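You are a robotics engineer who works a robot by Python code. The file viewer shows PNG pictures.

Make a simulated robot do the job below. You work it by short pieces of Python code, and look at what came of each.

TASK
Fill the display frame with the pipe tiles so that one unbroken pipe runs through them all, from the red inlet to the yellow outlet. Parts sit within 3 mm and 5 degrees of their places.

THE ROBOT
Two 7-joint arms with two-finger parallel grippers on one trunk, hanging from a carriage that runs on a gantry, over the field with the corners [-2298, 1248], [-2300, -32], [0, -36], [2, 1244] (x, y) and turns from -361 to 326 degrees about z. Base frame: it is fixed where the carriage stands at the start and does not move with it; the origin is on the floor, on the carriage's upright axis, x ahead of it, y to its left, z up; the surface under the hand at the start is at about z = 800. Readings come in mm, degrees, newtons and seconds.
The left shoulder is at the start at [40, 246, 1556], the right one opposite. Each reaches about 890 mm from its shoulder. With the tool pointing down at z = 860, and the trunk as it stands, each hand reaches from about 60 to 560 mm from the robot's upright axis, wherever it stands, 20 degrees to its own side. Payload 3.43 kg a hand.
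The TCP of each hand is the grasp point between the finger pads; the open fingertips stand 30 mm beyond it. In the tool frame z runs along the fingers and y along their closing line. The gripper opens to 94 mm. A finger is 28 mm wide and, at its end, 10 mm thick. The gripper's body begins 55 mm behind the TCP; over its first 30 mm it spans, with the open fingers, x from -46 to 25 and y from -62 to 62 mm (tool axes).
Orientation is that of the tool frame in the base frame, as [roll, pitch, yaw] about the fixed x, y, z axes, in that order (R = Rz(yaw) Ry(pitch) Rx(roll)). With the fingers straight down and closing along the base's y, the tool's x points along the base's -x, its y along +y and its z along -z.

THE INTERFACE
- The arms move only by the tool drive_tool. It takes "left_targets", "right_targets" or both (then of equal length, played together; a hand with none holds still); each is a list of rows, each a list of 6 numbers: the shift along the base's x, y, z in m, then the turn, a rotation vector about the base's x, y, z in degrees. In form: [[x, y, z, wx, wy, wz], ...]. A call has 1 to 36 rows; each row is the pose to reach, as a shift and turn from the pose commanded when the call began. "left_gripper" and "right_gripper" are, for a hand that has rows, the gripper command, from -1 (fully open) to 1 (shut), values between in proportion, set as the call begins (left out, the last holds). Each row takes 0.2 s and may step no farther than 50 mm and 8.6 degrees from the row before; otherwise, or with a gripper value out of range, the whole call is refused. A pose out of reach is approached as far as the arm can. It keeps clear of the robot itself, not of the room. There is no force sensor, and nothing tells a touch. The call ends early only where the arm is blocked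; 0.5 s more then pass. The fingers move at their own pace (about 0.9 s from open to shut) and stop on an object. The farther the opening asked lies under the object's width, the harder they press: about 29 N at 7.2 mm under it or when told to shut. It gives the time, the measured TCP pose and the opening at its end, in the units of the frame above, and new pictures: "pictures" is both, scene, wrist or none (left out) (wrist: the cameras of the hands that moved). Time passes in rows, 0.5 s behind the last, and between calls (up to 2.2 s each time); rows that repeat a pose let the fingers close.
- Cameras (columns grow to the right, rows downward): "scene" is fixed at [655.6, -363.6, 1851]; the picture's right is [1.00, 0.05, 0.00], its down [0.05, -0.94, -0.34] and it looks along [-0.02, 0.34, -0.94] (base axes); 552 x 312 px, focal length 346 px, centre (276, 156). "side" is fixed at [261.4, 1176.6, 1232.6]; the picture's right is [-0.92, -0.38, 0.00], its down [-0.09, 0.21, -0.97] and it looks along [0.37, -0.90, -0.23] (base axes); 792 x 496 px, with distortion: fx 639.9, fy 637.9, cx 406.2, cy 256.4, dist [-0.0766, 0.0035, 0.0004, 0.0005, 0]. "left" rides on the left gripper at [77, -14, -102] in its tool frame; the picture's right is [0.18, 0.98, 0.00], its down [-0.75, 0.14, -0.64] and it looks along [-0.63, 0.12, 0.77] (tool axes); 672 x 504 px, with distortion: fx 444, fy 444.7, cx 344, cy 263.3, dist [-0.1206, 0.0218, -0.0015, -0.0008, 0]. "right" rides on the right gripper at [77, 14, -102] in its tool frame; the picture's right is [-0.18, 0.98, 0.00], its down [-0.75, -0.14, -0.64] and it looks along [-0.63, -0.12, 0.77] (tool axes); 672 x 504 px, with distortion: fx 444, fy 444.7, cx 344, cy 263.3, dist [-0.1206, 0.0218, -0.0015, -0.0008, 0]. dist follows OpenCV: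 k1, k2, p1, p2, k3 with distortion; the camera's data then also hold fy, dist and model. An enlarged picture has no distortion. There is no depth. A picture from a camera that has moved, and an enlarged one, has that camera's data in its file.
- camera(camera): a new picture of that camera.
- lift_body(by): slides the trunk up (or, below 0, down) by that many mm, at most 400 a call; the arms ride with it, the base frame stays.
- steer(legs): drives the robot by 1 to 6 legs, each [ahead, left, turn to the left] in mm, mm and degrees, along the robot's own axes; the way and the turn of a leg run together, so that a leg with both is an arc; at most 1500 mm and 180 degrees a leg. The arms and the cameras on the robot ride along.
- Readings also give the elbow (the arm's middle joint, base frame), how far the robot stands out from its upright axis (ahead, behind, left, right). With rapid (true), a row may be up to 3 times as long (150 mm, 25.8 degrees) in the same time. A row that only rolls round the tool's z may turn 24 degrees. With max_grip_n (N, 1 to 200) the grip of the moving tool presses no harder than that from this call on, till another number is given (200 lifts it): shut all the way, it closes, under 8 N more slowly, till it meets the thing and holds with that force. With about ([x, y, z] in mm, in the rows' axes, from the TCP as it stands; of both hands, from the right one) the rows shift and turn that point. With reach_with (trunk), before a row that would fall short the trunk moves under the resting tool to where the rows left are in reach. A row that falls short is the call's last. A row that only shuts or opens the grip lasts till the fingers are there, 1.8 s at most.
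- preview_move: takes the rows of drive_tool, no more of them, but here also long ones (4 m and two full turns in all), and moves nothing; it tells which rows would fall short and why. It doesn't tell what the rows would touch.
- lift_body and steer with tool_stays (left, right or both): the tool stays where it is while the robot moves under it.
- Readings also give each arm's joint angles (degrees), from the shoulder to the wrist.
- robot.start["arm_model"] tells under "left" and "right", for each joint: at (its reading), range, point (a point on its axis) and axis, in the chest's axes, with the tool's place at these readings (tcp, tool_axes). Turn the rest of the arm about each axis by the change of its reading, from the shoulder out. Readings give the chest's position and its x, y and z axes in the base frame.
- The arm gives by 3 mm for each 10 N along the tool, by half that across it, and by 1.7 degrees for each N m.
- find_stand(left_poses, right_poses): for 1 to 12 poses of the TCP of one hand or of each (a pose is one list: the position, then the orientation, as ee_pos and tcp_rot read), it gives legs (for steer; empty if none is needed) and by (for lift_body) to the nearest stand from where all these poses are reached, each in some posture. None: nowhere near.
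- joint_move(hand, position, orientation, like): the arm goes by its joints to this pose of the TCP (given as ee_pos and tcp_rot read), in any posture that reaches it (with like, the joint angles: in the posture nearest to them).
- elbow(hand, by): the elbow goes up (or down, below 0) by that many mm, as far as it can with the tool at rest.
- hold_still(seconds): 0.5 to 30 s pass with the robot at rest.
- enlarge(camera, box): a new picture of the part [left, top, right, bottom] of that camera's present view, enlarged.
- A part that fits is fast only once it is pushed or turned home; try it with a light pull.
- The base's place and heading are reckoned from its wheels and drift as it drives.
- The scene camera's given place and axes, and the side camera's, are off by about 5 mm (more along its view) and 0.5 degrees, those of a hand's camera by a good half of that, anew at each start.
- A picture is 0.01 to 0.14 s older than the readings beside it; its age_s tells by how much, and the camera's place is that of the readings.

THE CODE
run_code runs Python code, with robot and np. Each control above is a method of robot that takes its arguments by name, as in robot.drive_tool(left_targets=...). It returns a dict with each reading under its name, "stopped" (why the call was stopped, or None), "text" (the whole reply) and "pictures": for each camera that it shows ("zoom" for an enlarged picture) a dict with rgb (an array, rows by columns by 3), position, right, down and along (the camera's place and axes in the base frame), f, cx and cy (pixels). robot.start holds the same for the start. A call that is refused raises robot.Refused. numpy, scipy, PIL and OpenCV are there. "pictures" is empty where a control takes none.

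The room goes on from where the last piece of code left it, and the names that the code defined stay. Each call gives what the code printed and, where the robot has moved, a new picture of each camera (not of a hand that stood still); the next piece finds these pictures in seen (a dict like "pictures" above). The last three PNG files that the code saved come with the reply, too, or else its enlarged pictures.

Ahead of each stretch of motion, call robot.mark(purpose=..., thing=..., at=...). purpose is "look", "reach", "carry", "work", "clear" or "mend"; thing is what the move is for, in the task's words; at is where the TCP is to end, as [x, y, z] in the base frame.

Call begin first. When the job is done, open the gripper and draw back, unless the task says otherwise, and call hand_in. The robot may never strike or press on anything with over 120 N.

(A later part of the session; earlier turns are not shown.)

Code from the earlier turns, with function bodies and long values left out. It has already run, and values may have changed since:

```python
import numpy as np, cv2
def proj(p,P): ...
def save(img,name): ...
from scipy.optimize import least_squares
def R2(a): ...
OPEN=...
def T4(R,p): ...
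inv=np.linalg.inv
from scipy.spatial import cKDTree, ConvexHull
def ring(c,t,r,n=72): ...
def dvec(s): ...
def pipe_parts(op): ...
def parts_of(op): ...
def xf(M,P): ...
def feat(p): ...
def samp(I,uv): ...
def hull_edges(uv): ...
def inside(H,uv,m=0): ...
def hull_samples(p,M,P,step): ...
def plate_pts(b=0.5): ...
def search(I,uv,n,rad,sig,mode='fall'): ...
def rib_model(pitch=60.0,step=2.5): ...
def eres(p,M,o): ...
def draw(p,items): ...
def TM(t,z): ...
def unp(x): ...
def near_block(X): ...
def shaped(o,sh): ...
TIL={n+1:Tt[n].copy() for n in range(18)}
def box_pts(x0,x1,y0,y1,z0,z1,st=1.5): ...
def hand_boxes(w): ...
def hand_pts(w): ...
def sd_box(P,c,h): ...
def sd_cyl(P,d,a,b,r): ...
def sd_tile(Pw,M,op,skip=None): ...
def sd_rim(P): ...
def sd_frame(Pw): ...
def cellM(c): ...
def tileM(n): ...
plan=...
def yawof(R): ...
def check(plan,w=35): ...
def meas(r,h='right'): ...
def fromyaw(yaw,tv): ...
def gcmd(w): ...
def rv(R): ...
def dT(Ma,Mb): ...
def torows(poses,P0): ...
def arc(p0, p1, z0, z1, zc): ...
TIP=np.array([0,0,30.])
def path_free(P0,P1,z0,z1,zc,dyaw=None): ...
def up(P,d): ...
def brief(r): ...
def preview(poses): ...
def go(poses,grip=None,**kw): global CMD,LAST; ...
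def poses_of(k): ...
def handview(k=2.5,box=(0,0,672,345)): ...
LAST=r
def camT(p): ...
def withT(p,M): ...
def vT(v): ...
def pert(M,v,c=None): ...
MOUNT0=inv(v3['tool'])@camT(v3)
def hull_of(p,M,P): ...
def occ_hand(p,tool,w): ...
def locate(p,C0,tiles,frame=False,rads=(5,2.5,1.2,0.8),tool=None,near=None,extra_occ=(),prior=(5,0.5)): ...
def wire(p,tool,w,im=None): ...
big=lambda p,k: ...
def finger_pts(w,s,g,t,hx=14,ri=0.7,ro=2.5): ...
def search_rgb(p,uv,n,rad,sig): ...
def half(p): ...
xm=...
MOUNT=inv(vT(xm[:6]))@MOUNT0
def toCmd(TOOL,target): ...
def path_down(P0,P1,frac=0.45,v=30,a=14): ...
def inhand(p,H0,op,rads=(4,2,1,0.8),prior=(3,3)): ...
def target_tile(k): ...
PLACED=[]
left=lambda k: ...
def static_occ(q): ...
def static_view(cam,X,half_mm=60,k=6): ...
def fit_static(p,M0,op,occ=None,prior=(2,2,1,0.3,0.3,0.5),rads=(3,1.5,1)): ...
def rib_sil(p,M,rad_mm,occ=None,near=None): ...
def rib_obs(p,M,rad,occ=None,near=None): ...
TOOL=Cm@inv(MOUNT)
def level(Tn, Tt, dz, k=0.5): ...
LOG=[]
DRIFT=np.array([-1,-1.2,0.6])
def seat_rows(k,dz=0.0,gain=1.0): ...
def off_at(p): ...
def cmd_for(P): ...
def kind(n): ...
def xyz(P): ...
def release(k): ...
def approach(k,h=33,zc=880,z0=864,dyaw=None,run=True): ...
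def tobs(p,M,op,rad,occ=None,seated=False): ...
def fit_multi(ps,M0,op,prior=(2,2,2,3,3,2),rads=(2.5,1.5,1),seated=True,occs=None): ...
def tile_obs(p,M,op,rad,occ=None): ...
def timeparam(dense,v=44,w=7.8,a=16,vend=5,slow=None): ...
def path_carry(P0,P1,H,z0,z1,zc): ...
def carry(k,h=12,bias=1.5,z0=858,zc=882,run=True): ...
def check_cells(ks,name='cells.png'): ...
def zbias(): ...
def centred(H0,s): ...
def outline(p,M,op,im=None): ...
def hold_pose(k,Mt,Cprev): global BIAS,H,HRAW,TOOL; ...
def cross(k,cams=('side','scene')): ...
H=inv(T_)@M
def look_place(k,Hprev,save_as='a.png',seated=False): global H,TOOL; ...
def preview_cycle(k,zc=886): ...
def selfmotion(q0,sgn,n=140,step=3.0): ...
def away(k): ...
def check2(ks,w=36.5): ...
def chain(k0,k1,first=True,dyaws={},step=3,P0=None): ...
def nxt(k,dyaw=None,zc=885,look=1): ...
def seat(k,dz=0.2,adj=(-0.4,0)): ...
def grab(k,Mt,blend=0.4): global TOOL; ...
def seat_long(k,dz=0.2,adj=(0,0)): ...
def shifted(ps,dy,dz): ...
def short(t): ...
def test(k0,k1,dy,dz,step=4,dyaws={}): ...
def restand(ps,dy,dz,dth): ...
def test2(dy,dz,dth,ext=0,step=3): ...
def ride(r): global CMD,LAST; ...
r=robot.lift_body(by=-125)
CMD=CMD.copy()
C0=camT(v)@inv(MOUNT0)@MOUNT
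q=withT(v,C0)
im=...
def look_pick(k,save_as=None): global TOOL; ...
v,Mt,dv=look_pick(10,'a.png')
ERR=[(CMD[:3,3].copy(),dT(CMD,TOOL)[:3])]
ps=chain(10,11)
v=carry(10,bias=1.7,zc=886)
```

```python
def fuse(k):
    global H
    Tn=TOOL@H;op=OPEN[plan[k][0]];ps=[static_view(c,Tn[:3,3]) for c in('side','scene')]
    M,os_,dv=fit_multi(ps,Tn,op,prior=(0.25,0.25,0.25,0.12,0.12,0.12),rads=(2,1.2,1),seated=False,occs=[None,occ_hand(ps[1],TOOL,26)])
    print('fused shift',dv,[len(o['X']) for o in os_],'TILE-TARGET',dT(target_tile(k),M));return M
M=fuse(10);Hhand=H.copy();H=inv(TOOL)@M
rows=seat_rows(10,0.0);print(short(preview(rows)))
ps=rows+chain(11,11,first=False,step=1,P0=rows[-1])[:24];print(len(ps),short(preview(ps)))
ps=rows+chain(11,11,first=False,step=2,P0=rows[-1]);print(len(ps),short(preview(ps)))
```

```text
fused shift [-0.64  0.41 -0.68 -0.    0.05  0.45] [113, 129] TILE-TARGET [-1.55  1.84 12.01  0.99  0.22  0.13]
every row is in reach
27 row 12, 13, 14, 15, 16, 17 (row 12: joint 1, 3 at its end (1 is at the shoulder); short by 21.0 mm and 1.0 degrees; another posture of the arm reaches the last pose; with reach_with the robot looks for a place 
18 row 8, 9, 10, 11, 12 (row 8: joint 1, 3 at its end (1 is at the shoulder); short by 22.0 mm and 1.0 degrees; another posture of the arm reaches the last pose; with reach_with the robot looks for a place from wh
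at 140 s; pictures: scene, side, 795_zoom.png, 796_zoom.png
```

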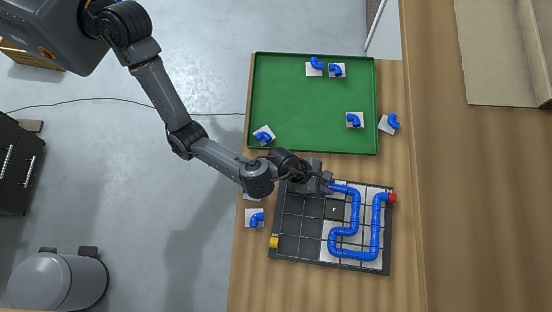

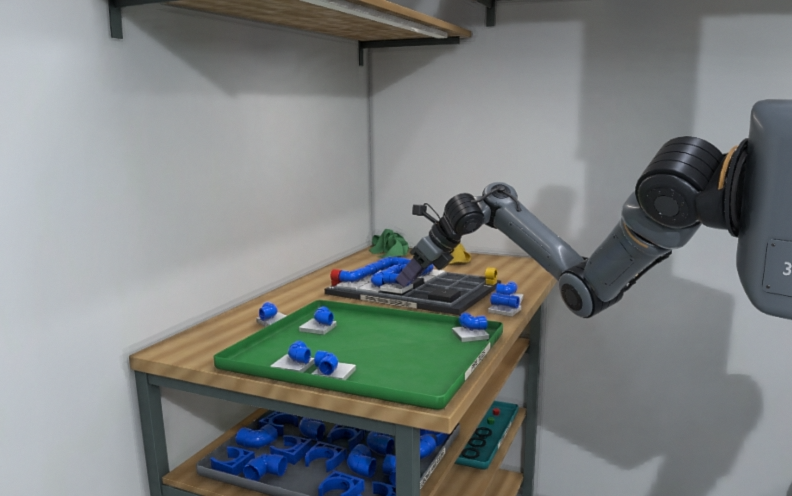

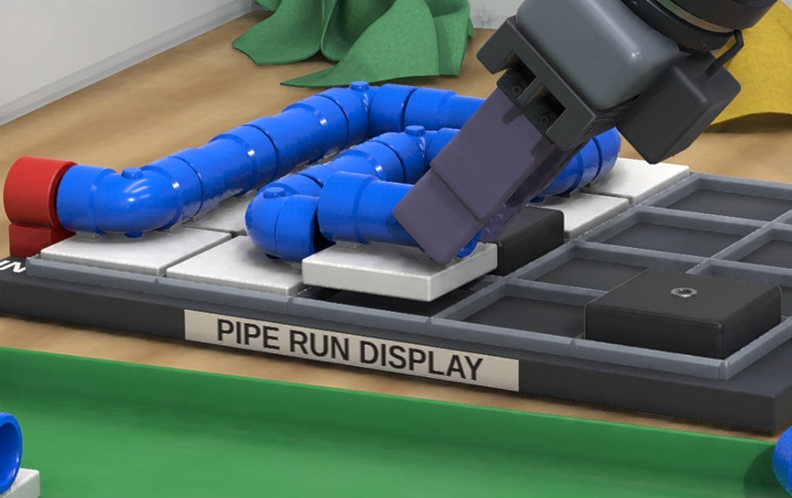

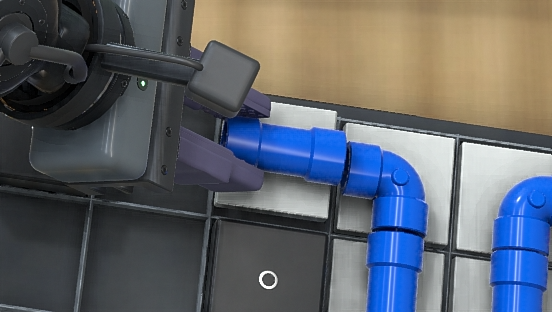

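```python
rows=seat_rows(10,0.0)
for P in rows: P[:2,3]+=(-0.15,0.1)
go(rows);Hf=H.copy();H=Hhand
v=look_place(10,H,'s.png',True);H=Hf;print(dT(target_tile(10),TOOL@H));cross(10)
```

```text
t 141.2 stop None pos [784.8, -110.9, 860.7] rot [179.9, -41.7, -5.7] w 25.7 
  q [156.6, 146.7, -66.0, 81.2, -76.6, -58.4, -128.6] elbow [392.5, 16.7, 889.8] chest [-0.6, 264.1, 1132.5] [0.4, 266.8, 67.6]
  rows 3 meas-cmd [-2.11  1.18 -0.03  0.14  0.25  0.03]
in hand: n 155 median 0.10 p85 0.26
fit 0.09 [66, 14, 10, 102] tool-cmd [-1.72  0.78  1.41  0.88  0.19 -0.34] tool-reading [ 0.39 -0.4   1.44  0.74 -0.06 -0.37] 
TILE-TARGET [ 0.25  0.11  1.02  0.38  0.08 -0.47]
[-0.38  0.52  0.34  0.37  0.14 -0.02]
side says [-0.16 -0.    0.04  0.    0.03  0.03] 48
scene says [-0.33 -0.24 -0.   -0.    0.    0.13] 118
at 141 s; pictures: scene, right, side, s.png, x.png
```

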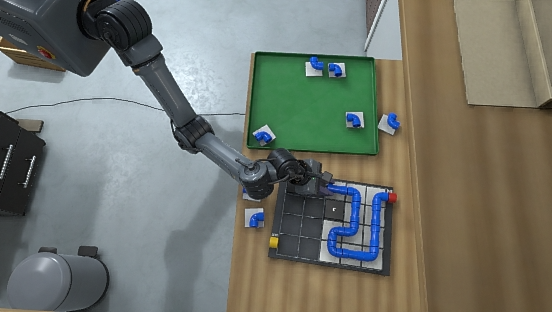

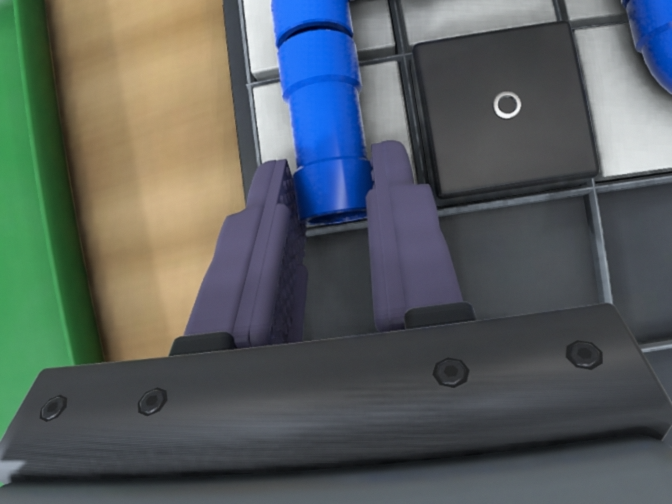

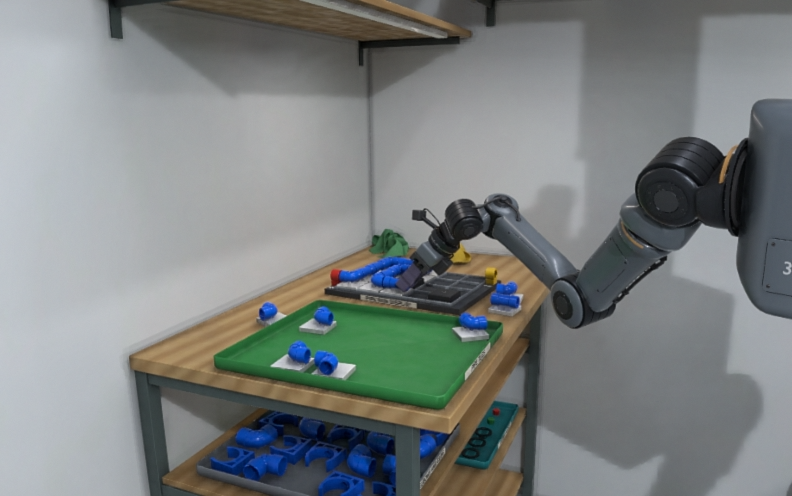

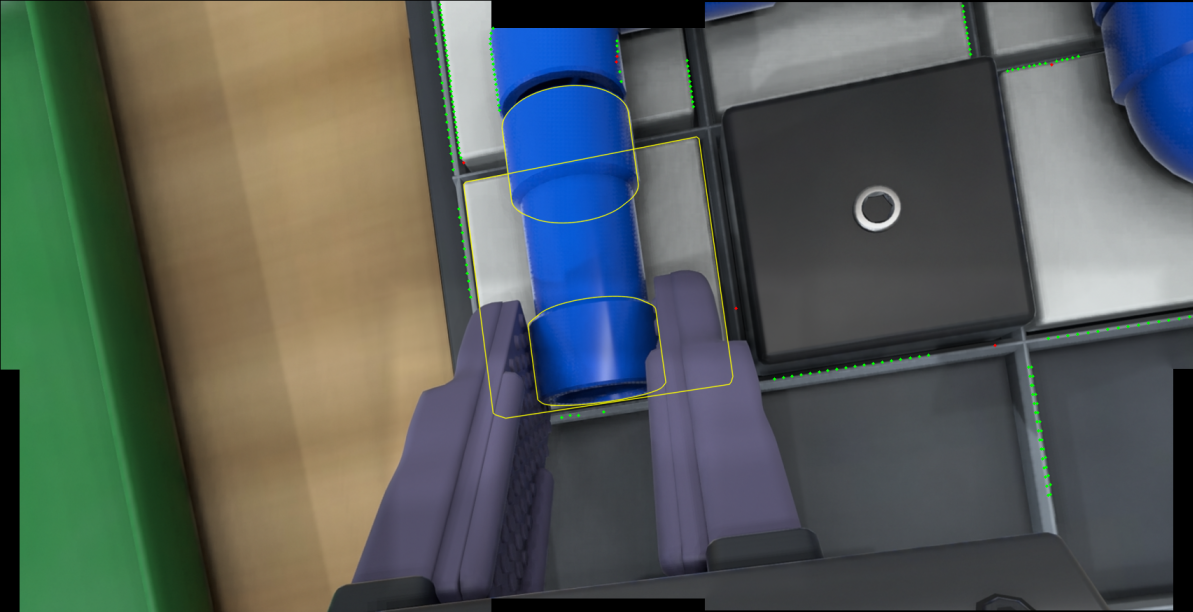

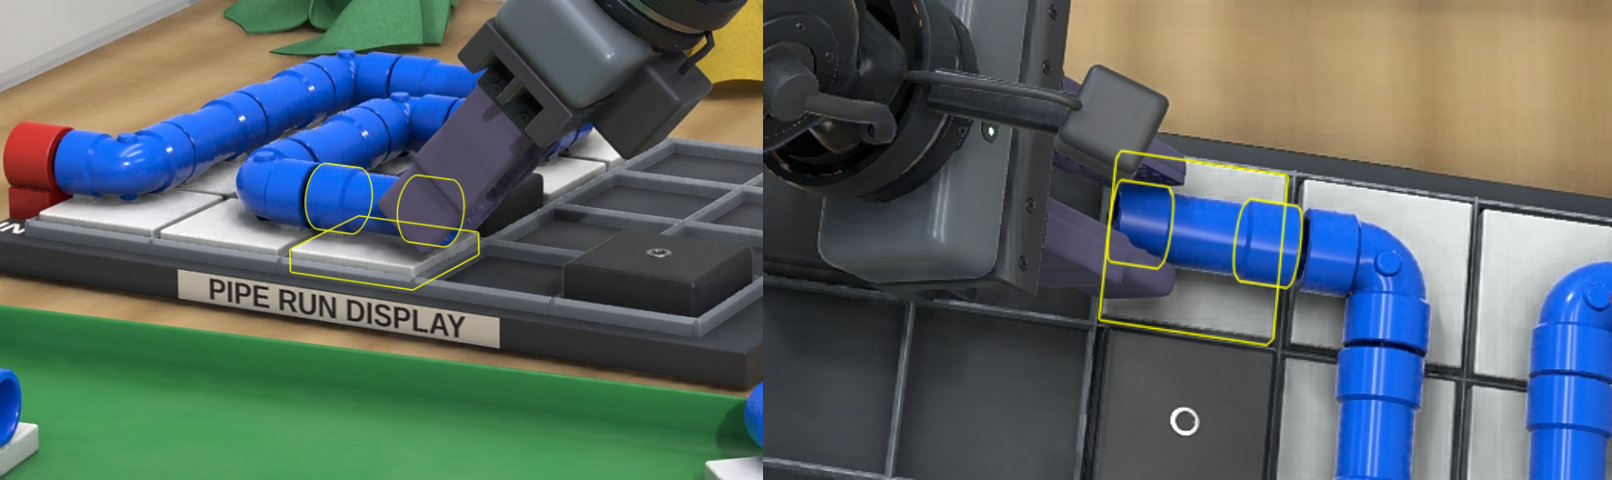

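```python
release(10)
P1,_=poses_of(11);G=cmd_for(up(P1,36))
def via_path(P0,P1,via,z0,z1,zc,dy=None,ypow=1.0,tmid=None):
    pts,us=arc(xf(P0,TIP),xf(P1,TIP),z0,z1,zc);y0,t0=yawof(P0[:3,:3]);y1,t1=yawof(P1[:3,:3]);d=[]
    dyw=(y1-y0+180)%360-180
    for p,u in zip(pts,us):
        b=4*u*(1-u);tv=t0*(1-u)+t1*u
        if tmid is not None: tv=tv+b*np.array(tmid)
        R=fromyaw(y0+dyw*u**ypow+(dy or 0)*b,tv);d.append(T4(R,p+b*np.array(via)-R@TIP))
    return timeparam(d)
z1=xf(G,TIP)[2]+8
for name,kw in [('plain',dict(via=(0,0,0))),('north',dict(via=(-40,60,0))),('south',dict(via=(30,-40,0))),('high',dict(via=(0,0,60))),('yaw+',dict(via=(0,0,0),dy=25)),('yaw-',dict(via=(0,0,0),dy=-25)),('upright',dict(via=(0,0,0),tmid=(0,12,0))),('leanN',dict(via=(0,0,0),tmid=(-12,0,0))),('leanS',dict(via=(0,0,0),tmid=(12,0,0)))]:
    ps=via_path(CMD,G,z0=866,z1=z1,zc=885,**kw);print(name,len(ps),short(preview(ps+[cmd_for(up(P1,-1))])))
print(selfmotion(LAST['right_joint angles'],1,90)[::6].round())
```

```text
t 141.9 stop None pos [784.8, -110.8, 860.6] rot [179.9, -41.7, -5.6] w 31.5 
  q [156.6, 146.8, -66.0, 81.3, -76.6, -58.4, -128.6] elbow [391.0, 16.3, 891.7] chest [-0.5, 264.2, 1132.4] [0.4, 266.8, 67.6]
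  rows 1 meas-cmd [-2.11  1.28 -0.13  0.14  0.25  0.13]
plain 11 row 9, 10, 11, 12 (row 9: joint 1, 3 at its end (1 is at the shoulder); short by 10.0 mm and 1.0 degrees; another posture of the arm reaches the last pose; with reach_with the robot looks for a place from which
north 12 every row is in reach
south 12 row 10, 11, 12, 13 (row 10: joint 1, 3 at its end (1 is at the shoulder); short by 27.0 mm and 1.0 degrees; another posture of the arm reaches the last pose; with reach_with the robot looks for a place from whi
high 12 every row is in reach
yaw+ 13 row 11, 12, 13, 14 (row 11: joint 1, 3 at its end (1 is at the shoulder); short by 17.0 mm and 5.0 degrees; another posture of the arm reaches the last pose; with reach_with the robot looks for a place from whi
yaw- 13 every row is in reach
upright 11 every row is in reach
leanN 11 row 9, 10, 11, 12 (row 9: joint 1, 3 at its end (1 is at the shoulder); short by 12.0 mm and 1.0 degrees; another posture of the arm reaches the last pose; with reach_with the robot looks for a place from which
leanS 11 row 9, 10, 11, 12 (row 9: joint 1, 3 at its end (1 is at the shoulder); short by 9.0 mm and 1.0 degrees; another posture of the arm reaches the last pose; with reach_with the robot looks for a place from which 
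[[ 157.  147.  -66.   81.  -77.  -58. -129. -241.]
 [ 146.  149.  -72.   82.  -73.  -49. -120. -222.]
 [ 136.  150.  -78.   84.  -68.  -40. -112. -195.]
 [ 125.  151.  -84.   85.  -62.  -31. -105. -158.]
 [ 114.  151.  -91.   86.  -55.  -23.  -97. -115.]
 [ 103.  150.  -96.   88.  -47.  -17.  -89.  -68.]
 [  93.  148. -102.   89.  -39.  -11.  -80.  -19.]
 [  82.  146. -107.   90.  -29.   -7.  -72.   28.]
 [  71.  143. -111.   91.  -19.   -4.  -63.   71.]
 [  60.  139. -115.   92.   -9.   -2.  -55.  107.]
 [  49.  135. -117.   92.    1.   -2.  -46.  133.]
 [  38.  131. -119.   92.   11.   -2.  -37.  150.]
 [  26.  127. -120.   91.   21.   -4.  -29.  156.]
 [  14.  123. -119.   90.   29.   -7.  -21.  153.]
 [   0.  119. -116.   89.   37.  -10.  -14.  141.]]
at 142 s; pictures: scene, right, side
```

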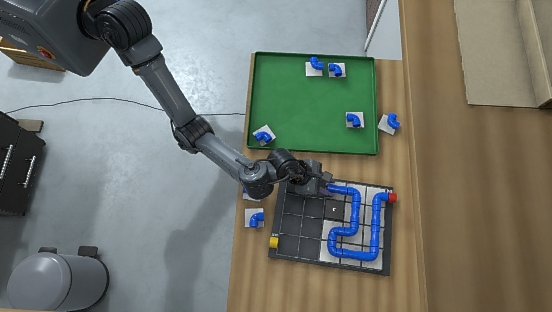

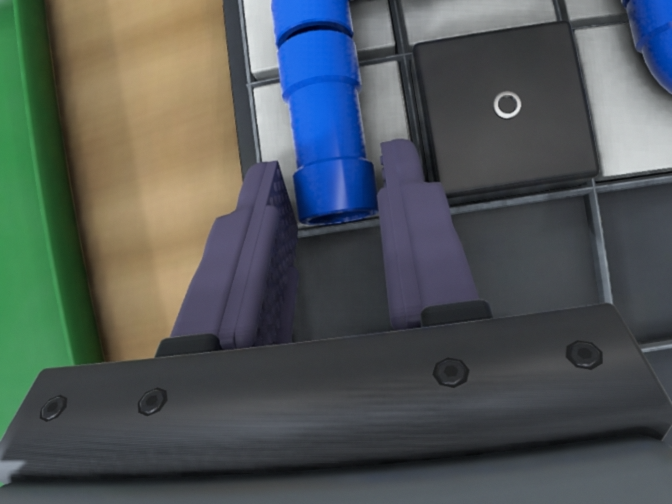

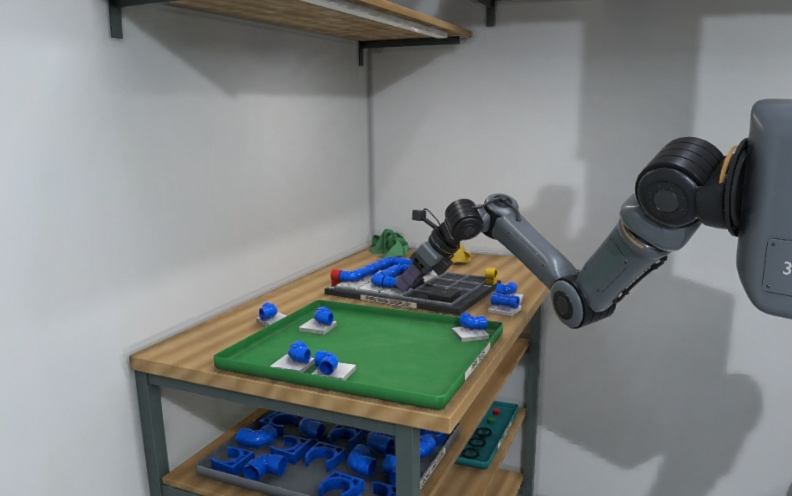

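```python
P1,P2=poses_of(11);Hn=inv(P1)@tileM(15)
cr=[cmd_for(P1)]+path_carry(cmd_for(P1),cmd_for(up(P2,12)),Hn,858,872,886)+[cmd_for(up(P2,-1))]
VAR={'north':dict(via=(-40,60,0)),'high':dict(via=(0,0,60)),'yaw-':dict(via=(0,0,0),dy=-25),'upright':dict(via=(0,0,0),tmid=(0,12,0)),'mix':dict(via=(-20,25,20),tmid=(0,8,0),dy=-10),'mix2':dict(via=(-20,25,20),tmid=(0,12,0))}
for name,kw in VAR.items():
    ps=via_path(CMD,G,z0=866,z1=z1,zc=885,**kw);print(name,len(ps),len(cr),short(preview(ps+cr)))
```

```text
north 12 18 every row is in reach
high 12 18 every row is in reach
yaw- 13 18 every row is in reach
upright 11 18 every row is in reach
mix 12 18 every row is in reach
mix2 12 18 every row is in reach
at 142 s; pictures: scene, side
```

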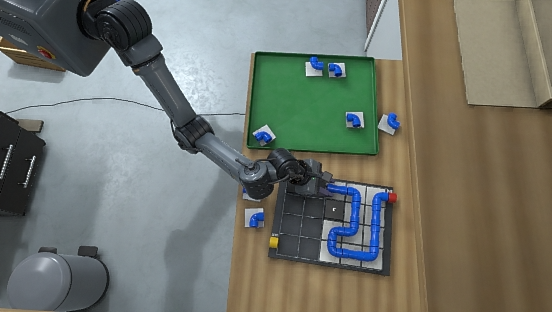

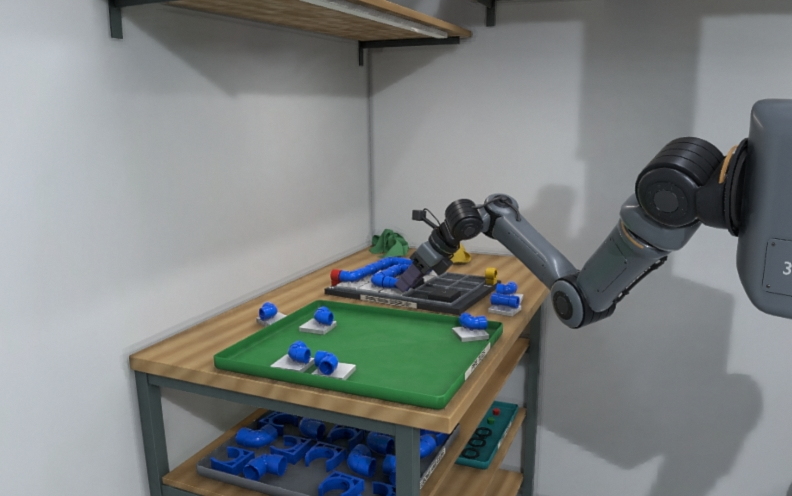

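```python
ps=via_path(CMD,G,z0=872,z1=z1,zc=890,**VAR['mix2']);t=preview(ps+cr);print(len(ps),short(t));assert 'every row' in t
robot.mark(purpose='reach',thing='elbow pipe tile beside the tray',at=xyz(P1));go(ps)
v,Mt,dv=look_pick(11,'a.png')
m=check_cells([10])
print(short(preview(cr)))
```

```text
12 every row is in reach
t 145.0 stop None pos [1015.8, 113.6, 882.3] rot [-179.9, -38.0, -25.6] w 31.5 
  q [86.2, 74.3, -103.6, 9.4, -53.4, -3.3, -56.9] elbow [581.4, 198.9, 1103.2] chest [-0.7, 264.8, 1120.9] [0.4, 266.8, 67.6]
  rows 12 meas-cmd [-3.26  1.07  0.49  0.07 -0.03 -0.15]
fit 0.04 69 tool-cmd [-4.39 -0.29  1.72 -0.    0.01 -0.18] tool-reading [-1.14 -1.35  1.24 -0.07  0.04 -0.03] 
tile vs map [ 0.   -0.01 -0.   -0.   -0.    0.03] 69 tool-target [-2.79  0.71 37.   -0.    0.01 -0.18]
cell (2, 0) dx dy dz [-0.61  0.13  0.03] rot [-0.3   0.09  0.19] [183, 93] 0.15
every row is in reach
at 145 s; pictures: scene, right, side, a.png, cells.png
```

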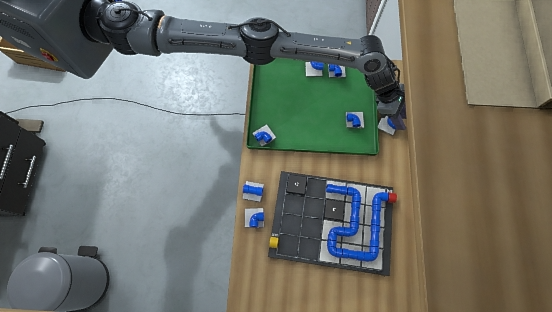

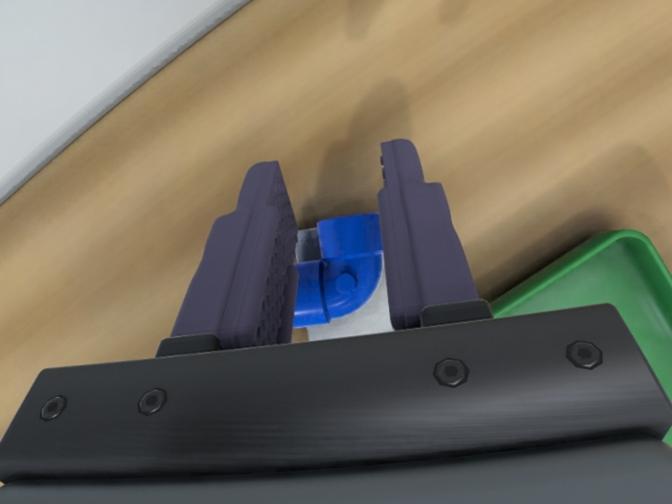

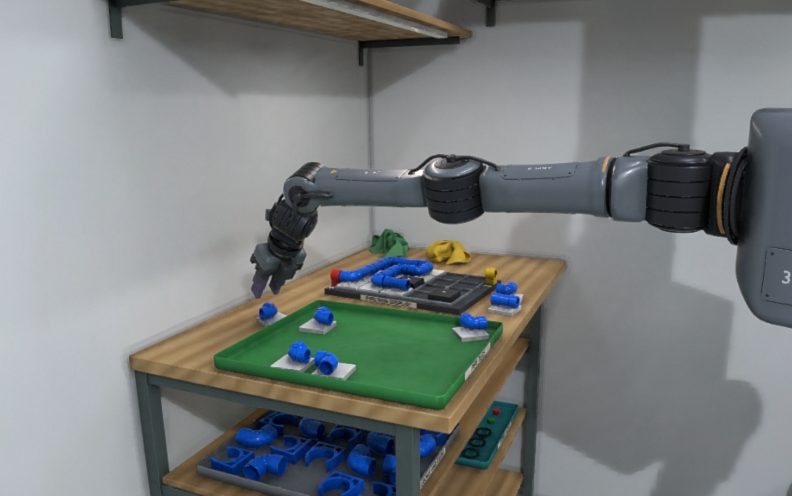

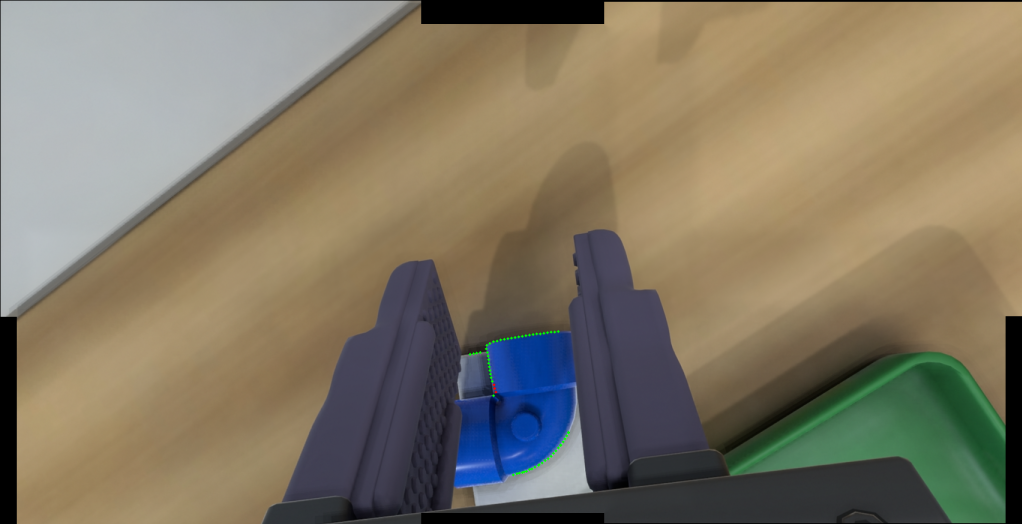

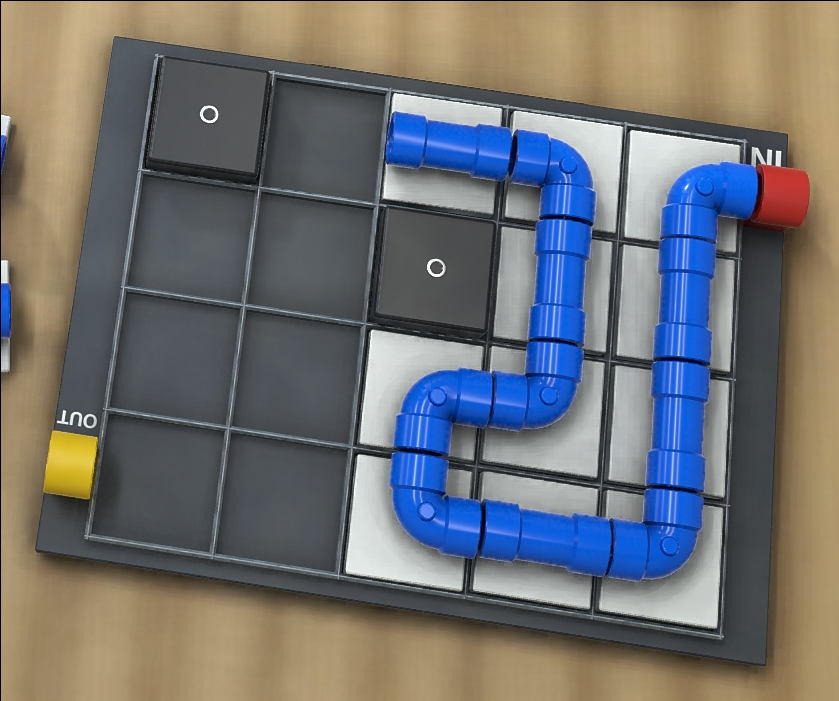

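```python
Gm=toCmd(TOOL,up(P1,14));Gm[0,3]-=0.6
ps=path_down(CMD,Gm,frac=0.7,v=14,a=10);t=preview(ps+[up(Gm,-15)]);print(len(ps),short(t));assert 'every row' in t
go(ps)
v,Mt,dv=look_pick(11,'a.png')
def finger_view(name='b.png'):
    ims=[]
    for cam in('side','scene'):
        p=static_view(cam,xf(TOOL,TIP));im=p['rgb'].copy()
        for s in(1,-1):
            uv=proj(p,xf(TOOL,finger_pts(LAST['right_width'],s,*xm[6:])[:,:3]));cv2.polylines(im,[np.int32(uv[ConvexHull(uv).vertices]*16)],True,(255,255,0),1,cv2.LINE_AA,4)
        ims.append(cv2.resize(im,(int(im.shape[1]*600/im.shape[0]),600)))
    save(np.hstack(ims),name)
finger_view()
```

```text
3 every row is in reach
t 146.4 stop None pos [1017.9, 113.2, 858.9] rot [-179.9, -37.9, -25.5] w 31.5 
  q [85.6, 73.2, -128.4, 13.6, -47.0, 12.8, -37.1] elbow [580.0, 198.5, 1092.4] chest [0.2, 265.0, 1119.4] [0.4, 266.8, 67.6]
  rows 3 meas-cmd [-3.35  1.38  0.09  0.11  0.06 -0.24]
fit 0.03 16 tool-cmd [-3.71 -0.24  4.95  0.06  0.11 -0.25] tool-reading [-0.37 -1.62  4.86 -0.06  0.04 -0.01] 
tile vs map [-0.    0.07 -0.    0.    0.    0.51] 17 tool-target [ 0.08  0.05 17.23  0.06  0.1  -0.06]
at 146 s; pictures: scene, right, side, a.png
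```

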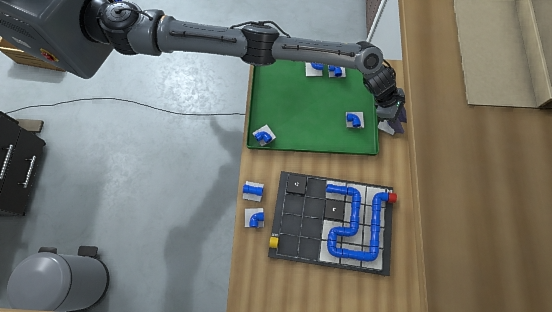

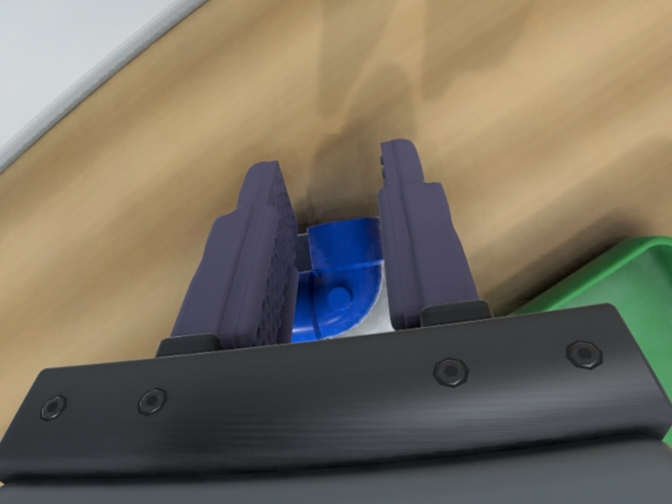

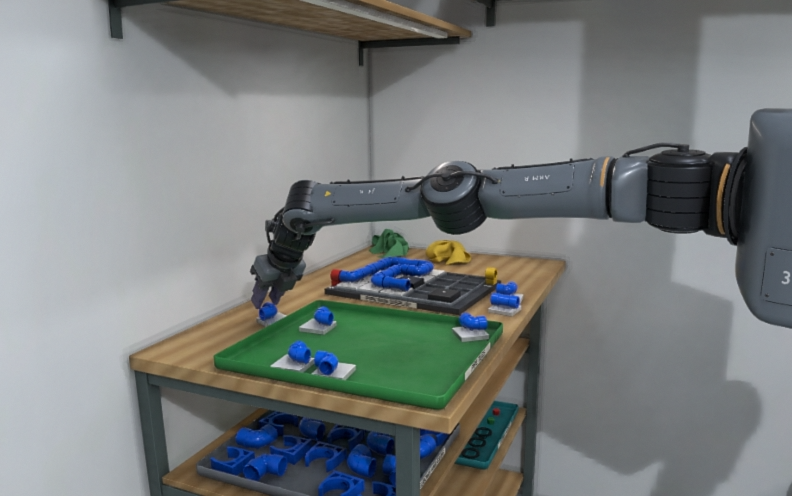

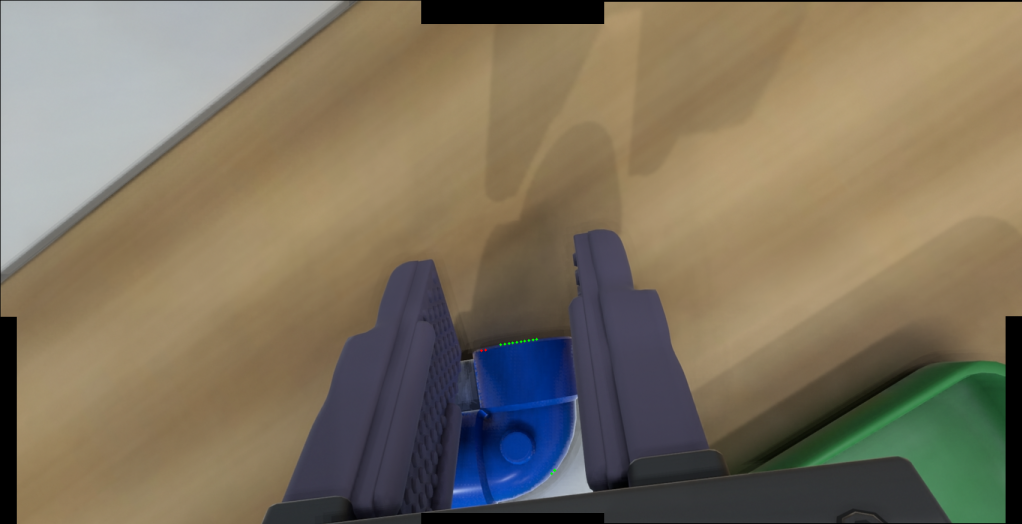

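```python
def _tile_obs(p,M,op,rad_mm,occ=None):
    feat(p);ppm=p['f']/((M[:3,3]-p['position'])@p['along']);step=max(2.5,ppm*1.2);sig=max(0.8,0.12*ppm);rad=max(2,rad_mm*ppm);off=max(2.5,0.7*ppm)
    hs=[hull_samples(p,M,P,step) for P in parts_of(op)]
    X=np.vstack([h[1] for h in hs]);N=np.vstack([h[2] for h in hs]);uv=proj(p,xf(M,X));keep=np.ones(len(X),bool)
    for h in hs: keep&=~inside(h[0],uv+N*0.3*ppm)
    X,N,uv=X[keep],N[keep],uv[keep]
    e,ok=search(p['fb'],uv,N,rad,sig)
    i_,o_=samp(p['fb'],e-off*N),samp(p['fb'],e+off*N)
    ok&=(i_>62)&(o_<45)&(i_-o_>50)
    Hp,Xp,Np=hull_samples(p,M,plate_pts(),step);uvp=proj(p,xf(M,Xp));keep=np.ones(len(Xp),bool)
    for h in hs: keep&=~inside(h[0],uvp,1.5*ppm)
    Xp,Np,uvp=Xp[keep],Np[keep],uvp[keep]
    ep,okp=search(p['fB'],uvp,Np,rad,sig)
    Bi,Bo,bi=samp(p['fB'],ep-off*Np),samp(p['fB'],ep+off*Np),samp(p['fb'],ep-off*Np)
    okp&=(Bi>85)&(Bi-Bo>28)&(np.abs(bi)<50)
    X=np.vstack([X[ok],Xp[okp]]);N=np.vstack([N[ok],Np[okp]]);e=np.vstack([e[ok],ep[okp]]);ty=np.r_[np.zeros(ok.sum()),np.ones(okp.sum())]
    if occ is not None and len(e):
        k=np.ones(len(e),bool)
        for Hh in occ: k&=~inside(Hh,e,0.8*ppm)
        X,N,e,ty=X[k],N[k],e[k],ty[k]
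    return dict(X=X,N=N,e=e,ty=ty,ppm=ppm)
def finger_obs(p,tool,w,rad):
    ppm=p['f']/((tool[:3,3]-p['position'])@p['along']);Xs=[];Ns=[];es=[];hs={s:hull_samples(p,tool,finger_pts(w,s,*xm[6:])[:,:3],max(2,ppm*0.8)) for s in(1,-1)}
    for s in(1,-1):
        Hh,X,N=hs[s];k=(X[:,2]>8)&~inside(hs[-s][0],proj(p,xf(tool,X)),ppm);X,N=X[k],N[k]
        e,ok=search_rgb(p,proj(p,xf(tool,X)),N,rad*ppm,0.13*ppm+0.3)
        ci=np.stack([samp(p['rgb'][...,c].astype(np.float32),e-max(2.5,0.7*ppm)*N) for c in range(3)],1);co=np.stack([samp(p['rgb'][...,c].astype(np.float32),e+max(2.5,0.7*ppm)*N) for c in range(3)],1)
        pur=lambda c:(c[:,2]-c[:,1]>8)&(c[:,0]-c[:,1]>-6)&(c[:,2]-c[:,0]<50)&(c[:,2]<165)
        ok&=pur(ci)&~pur(co);Xs.append(X[ok]);Ns.append(N[ok]);es.append(e[ok])
    X=np.vstack(Xs);return dict(X=X,N=np.vstack(Ns),e=np.vstack(es),ty=np.zeros(len(X)),ppm=ppm)
def locate_all(k,tiles,T0=None,name='b.png',rads=(3,1.5,1)):
    # tool pose in the map from the hand camera's view of tiles and the fixed cameras' view of the fingers
    v=handview();feat(v);w=v['w']
    if T0 is None: T0=v['tool'].copy();T0[:3,3]+=[-1,-1.3,1.0]
    ps=[static_view(c,xf(T0,TIP)) for c in('side','scene')];x=np.zeros(6);Tn=T0;occ=occ_hand(withT(v,MOUNT),np.eye(4),w)
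    for rad in rads:
        of=[finger_obs(p,Tn,w,rad) for p in ps];ot=[(M,tile_obs(withT(v,Tn@MOUNT),M,op,rad,occ)) for M,op in tiles]
        def f(x):
            Tt=pert(T0,x);return np.concatenate([eres(p,Tt,o)/0.4 for p,o in zip(ps,of) if len(o['X'])]+[eres(withT(v,Tt@MOUNT),M,o)/0.3 for M,o in ot if len(o['X'])]+[x[:3]/1.0,x[3:]/0.08])
        x=least_squares(f,x,loss='cauchy').x;Tn=pert(T0,x)
    print('tool-reading',dT(v['tool'],Tn),'tool-cmd',dT(CMD,Tn),[len(o['X']) for o in of],[len(o['X']) for M,o in ot],'res %.2f'%(np.median(np.abs(f(x)))*0.35))
    ims=[draw(p,[(Tn,o)]) for p,o in zip(ps,of)]+[draw(withT(v,Tn@MOUNT),ot)[300:,500:1200]]
    save(np.hstack([cv2.resize(im,(int(im.shape[1]*400/im.shape[0]),400),interpolation=cv2.INTER_AREA) for im in ims]),name);v['map']=Tn@MOUNT
    return Tn,v
TOOL,v=locate_all(11,[(tileM(15),OPEN[15])]);print('tool-target',dT(P1,TOOL))
```

```text
tool-reading [-0.45 -2.33  0.91  0.04 -0.   -0.36] tool-cmd [-3.79 -0.95  1.    0.15  0.06 -0.6 ] [145, 73] [41] res 0.05
tool-target [-0.   -0.66 13.28  0.16  0.05 -0.42]
at 146 s; pictures: b.png
```

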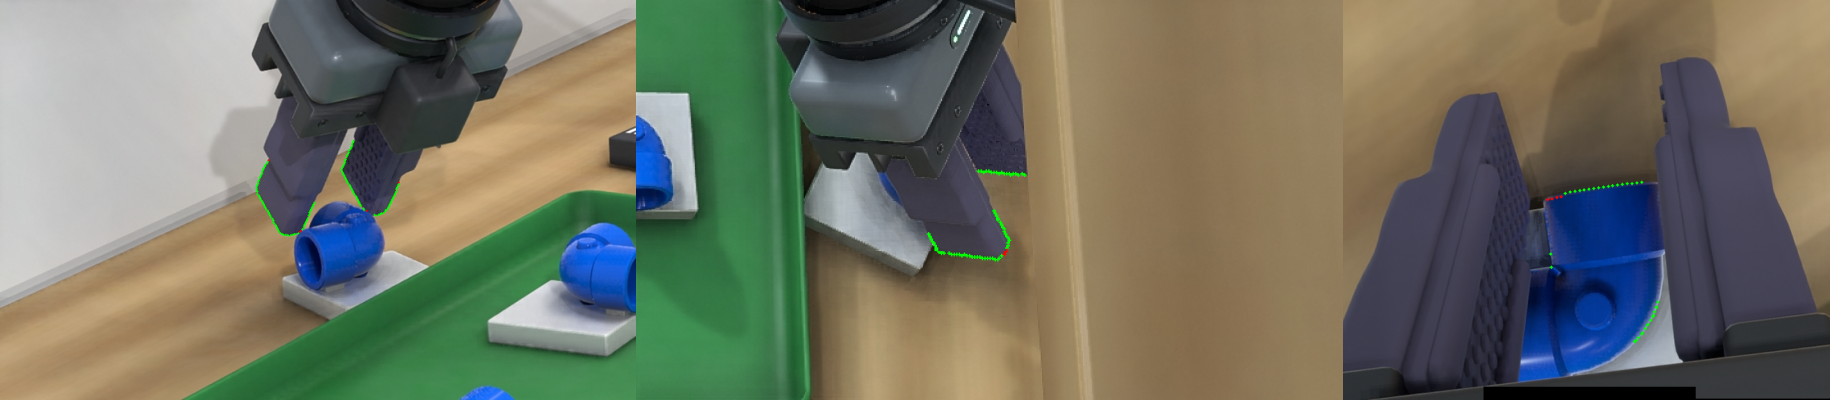

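```python
ps=path_down(CMD,toCmd(TOOL,up(P1,0.2)),frac=0.6,v=10,a=8);go(ps)
TOOL,v=locate_all(11,[(tileM(15),OPEN[15])]);d=dT(P1,TOOL);print('tool-target',d,'along/lateral',R2(-TIL[15][2])@d[:2])
assert np.abs(d[:3]).max()<1.8
go([CMD],1.0);assert 22<LAST['right_width']<28
Tb=TOOL.copy();TOOL,v=locate_all(11,[],T0=Tb,name='c.png');print('hand moved',dT(Tb,TOOL))
Mt=tileM(15);M0=TOOL@centred(inv(TOOL)@Mt,'E');q=withT(v,TOOL@MOUNT);pS=static_view('side',Mt[:3,3]);pT=static_view('scene',Mt[:3,3])
M,os_,dv=fit_multi([q,pS,pT],M0,OPEN[15],prior=(0.5,0.5,.01,.01,.01,0.4),rads=(2,1.2,0.8),seated=False,occs=[occ_hand(q,TOOL,v['w']),None,occ_hand(pT,TOOL,v['w'])])
print('tile moved',dT(Mt,M),'vs centred',dv,[len(o['X']) for o in os_]);H=inv(TOOL)@M;HRAW=H.copy()
save(np.hstack([cv2.resize(im,(int(im.shape[1]*400/im.shape[0]),400),interpolation=cv2.INTER_AREA) for im in (outline(pS,M,OPEN[15]),outline(pT,M,OPEN[15]),outline(q,M,OPEN[15])[300:,500:1200])]),'g.png')
ps=carry(11,bias=1.7,zc=886,run=False)
```

```text
t 147.2 stop None pos [1016.9, 113.2, 845.4] rot [-180.0, -37.9, -24.9] w 31.5 
  q [82.7, 73.2, -128.0, 14.4, -44.9, 13.6, -34.8] elbow [581.9, 198.9, 1085.4] chest [0.1, 265.3, 1119.4] [0.4, 266.8, 67.6]
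  rows 2 meas-cmd [-4.35  0.72 -0.33  0.19  0.15 -0.12]
tool-reading [ 0.29 -1.03  1.11  0.01 -0.01 -0.27] tool-cmd [-4.06 -0.31  0.78  0.21  0.14 -0.39] [93, 84] [29] res 0.07
tool-target [-0.26  0.64 -0.02  0.06  0.08  0.21] along/lateral [-0.51  0.46]
t 148.0 stop None pos [1017.0, 112.8, 845.5] rot [-180.0, -37.9, -24.9] w 25.7 
  q [82.7, 73.3, -128.0, 14.4, -44.9, 13.6, -34.8] elbow [581.3, 197.1, 1082.7] chest [0.2, 265.1, 1119.4] [0.4, 266.8, 67.6]
  rows 1 meas-cmd [-4.25  0.32 -0.23  0.19  0.15 -0.12]
tool-reading [ 0.24 -0.94  1.07  0.04 -0.02 -0.27] tool-cmd [-4.02 -0.63  0.84  0.23  0.13 -0.38] [66, 81] [] res 0.03
hand moved [ 0.04 -0.32  0.06  0.02 -0.01  0.01]
tile moved [-0.07  0.28 -0.    0.    0.    0.12] vs centred [-0.13  0.16 -0.    0.    0.   -0.1 ] [15, 149, 7]
16 every row is in reach
at 148 s; pictures: scene, right, side, b.png, c.png, g.png
```

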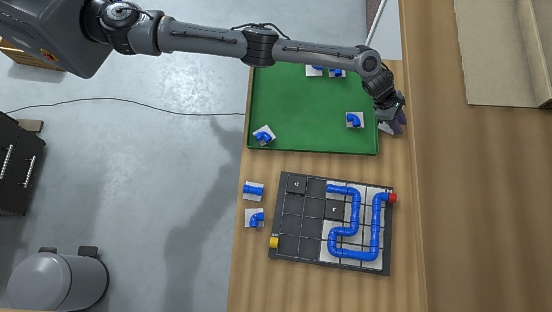

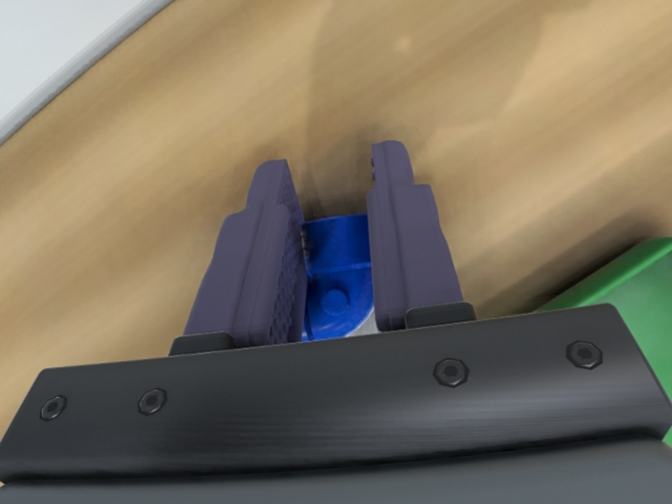

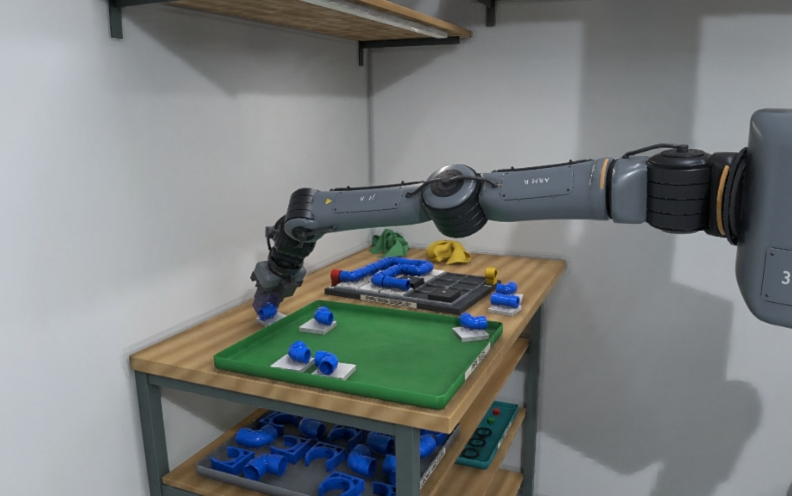

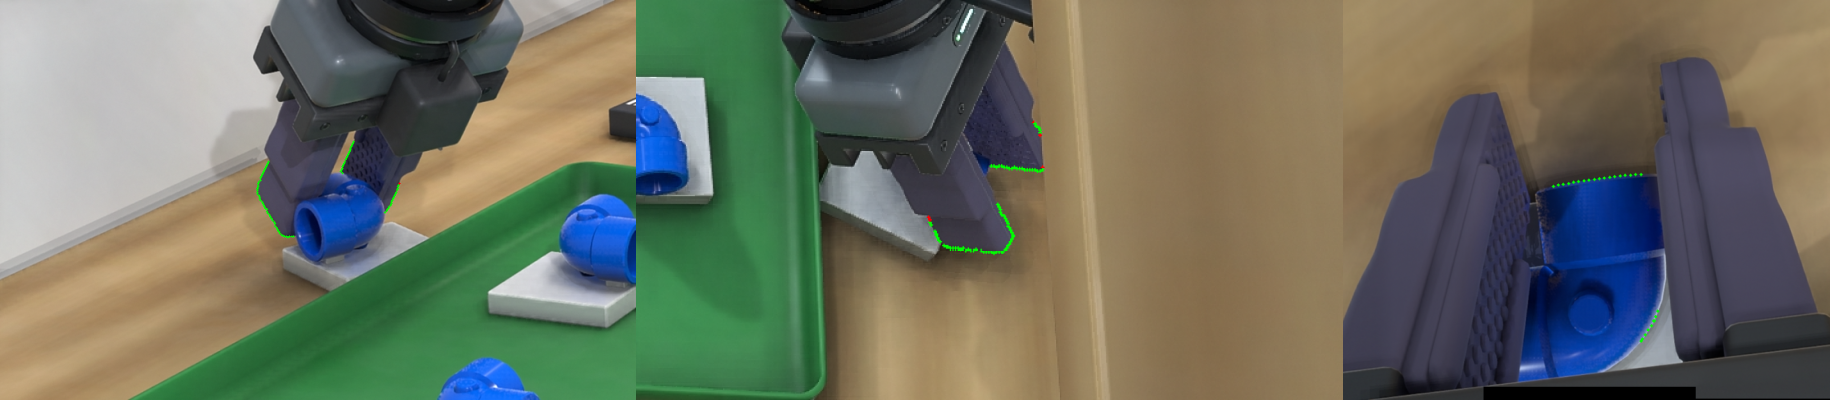

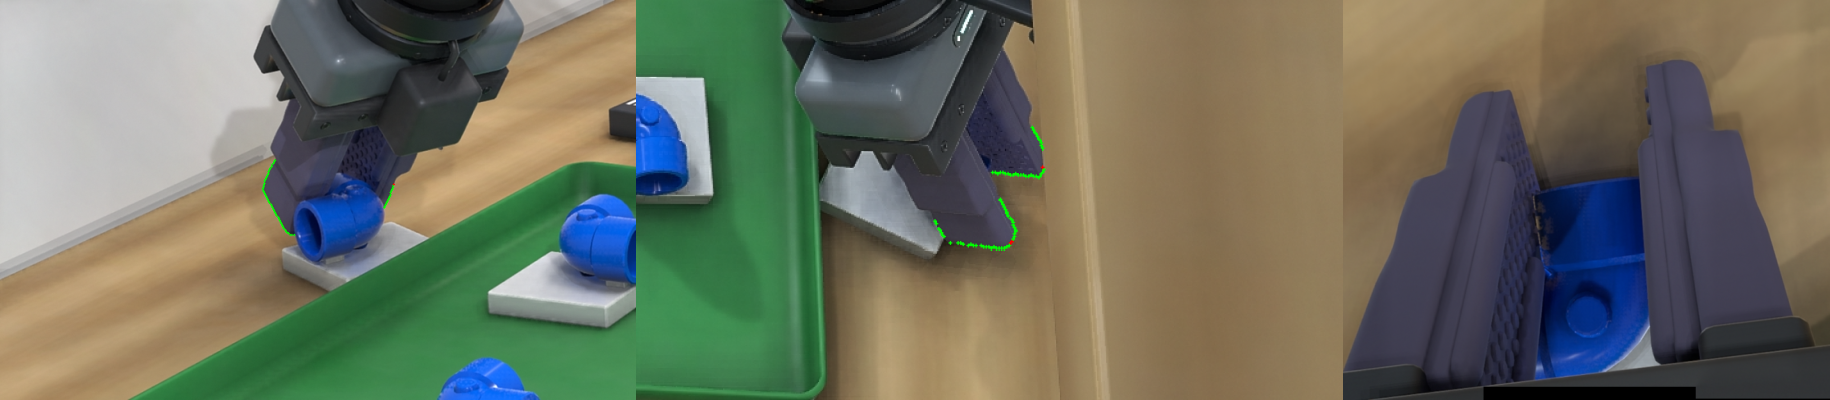

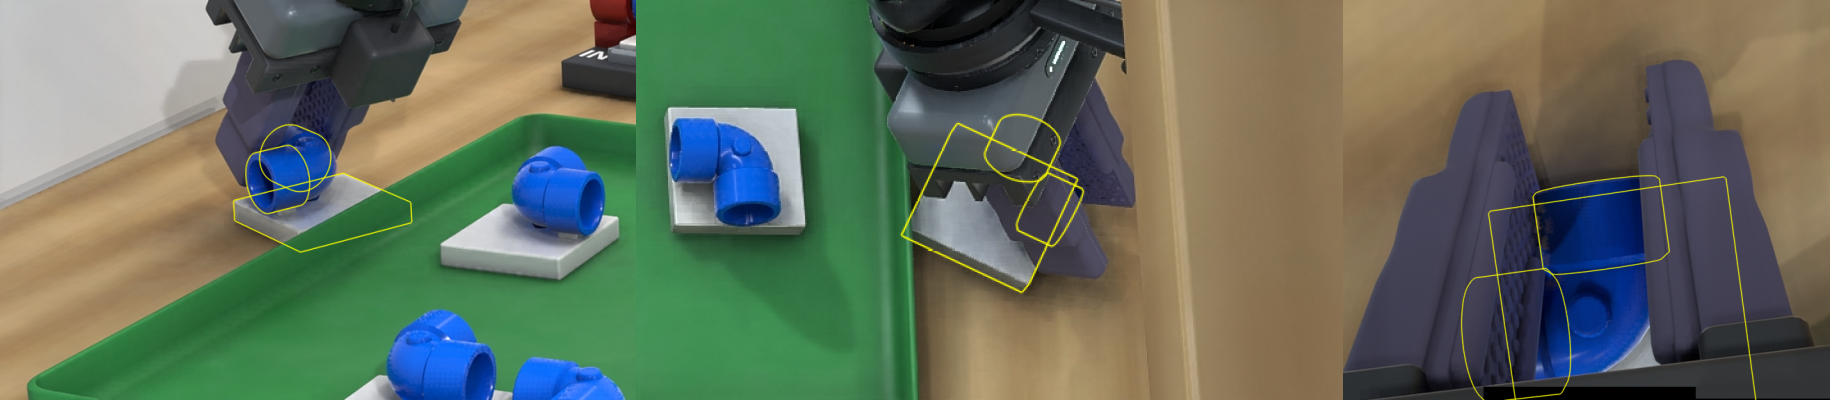

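```python
def carry_from_high(k,P0,h=30,bias=1.5):
    Tt=target_tile(k);G=Tt.copy();G[:3,3]+=away(k)*bias
    return path_carry(P0,cmd_for(up(G,h)@inv(H)),H,0,874,890)
for dy,dz in((-145,140),(-120,140),(-170,140)):
    P0=CMD.copy();P0[:3,3]+=[0,dy,dz]
    c=carry_from_high(11,P0);Pe=cmd_for(target_tile(11)@inv(H))
    ps=c+[Pe]+chain(12,12,first=False,step=2,P0=Pe);print(dy,dz,len(c),len(ps),short(preview(shifted(ps,dy,dz)[:36])))
    ps=c[1::3]+[Pe]+chain(12,14,first=False,step=5,P0=Pe);print(dy,dz,len(ps),short(preview(shifted(ps,dy,dz)[:36])))
```

```text
-145 140 13 29 row 16, 19, 20, 21 (row 16: joint 5 at its end (1 is at the shoulder); short by 8.0 mm and 1.0 degrees; another posture of the arm reaches the last pose; with reach_with the robot looks for a place from which t
-145 140 31 every row is in reach
-120 140 13 29 every row is in reach
-120 140 31 every row is in reach
-170 140 13 29 row 19, 20, 21 (row 19: joint 1 at its end (1 is at the shoulder); short by 32.0 mm and 0.0 degrees; another posture of the arm reaches the last pose; with reach_with the robot looks for a place from which the 
-170 140 31 row 8, 9, 25, 26, 27 (row 8: joint 1 at its end (1 is at the shoulder); short by 58.0 mm and 4.0 degrees; another posture of the arm reaches the last pose; with reach_with the robot looks for a place from which
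at 148 s; pictures: scene, side
```

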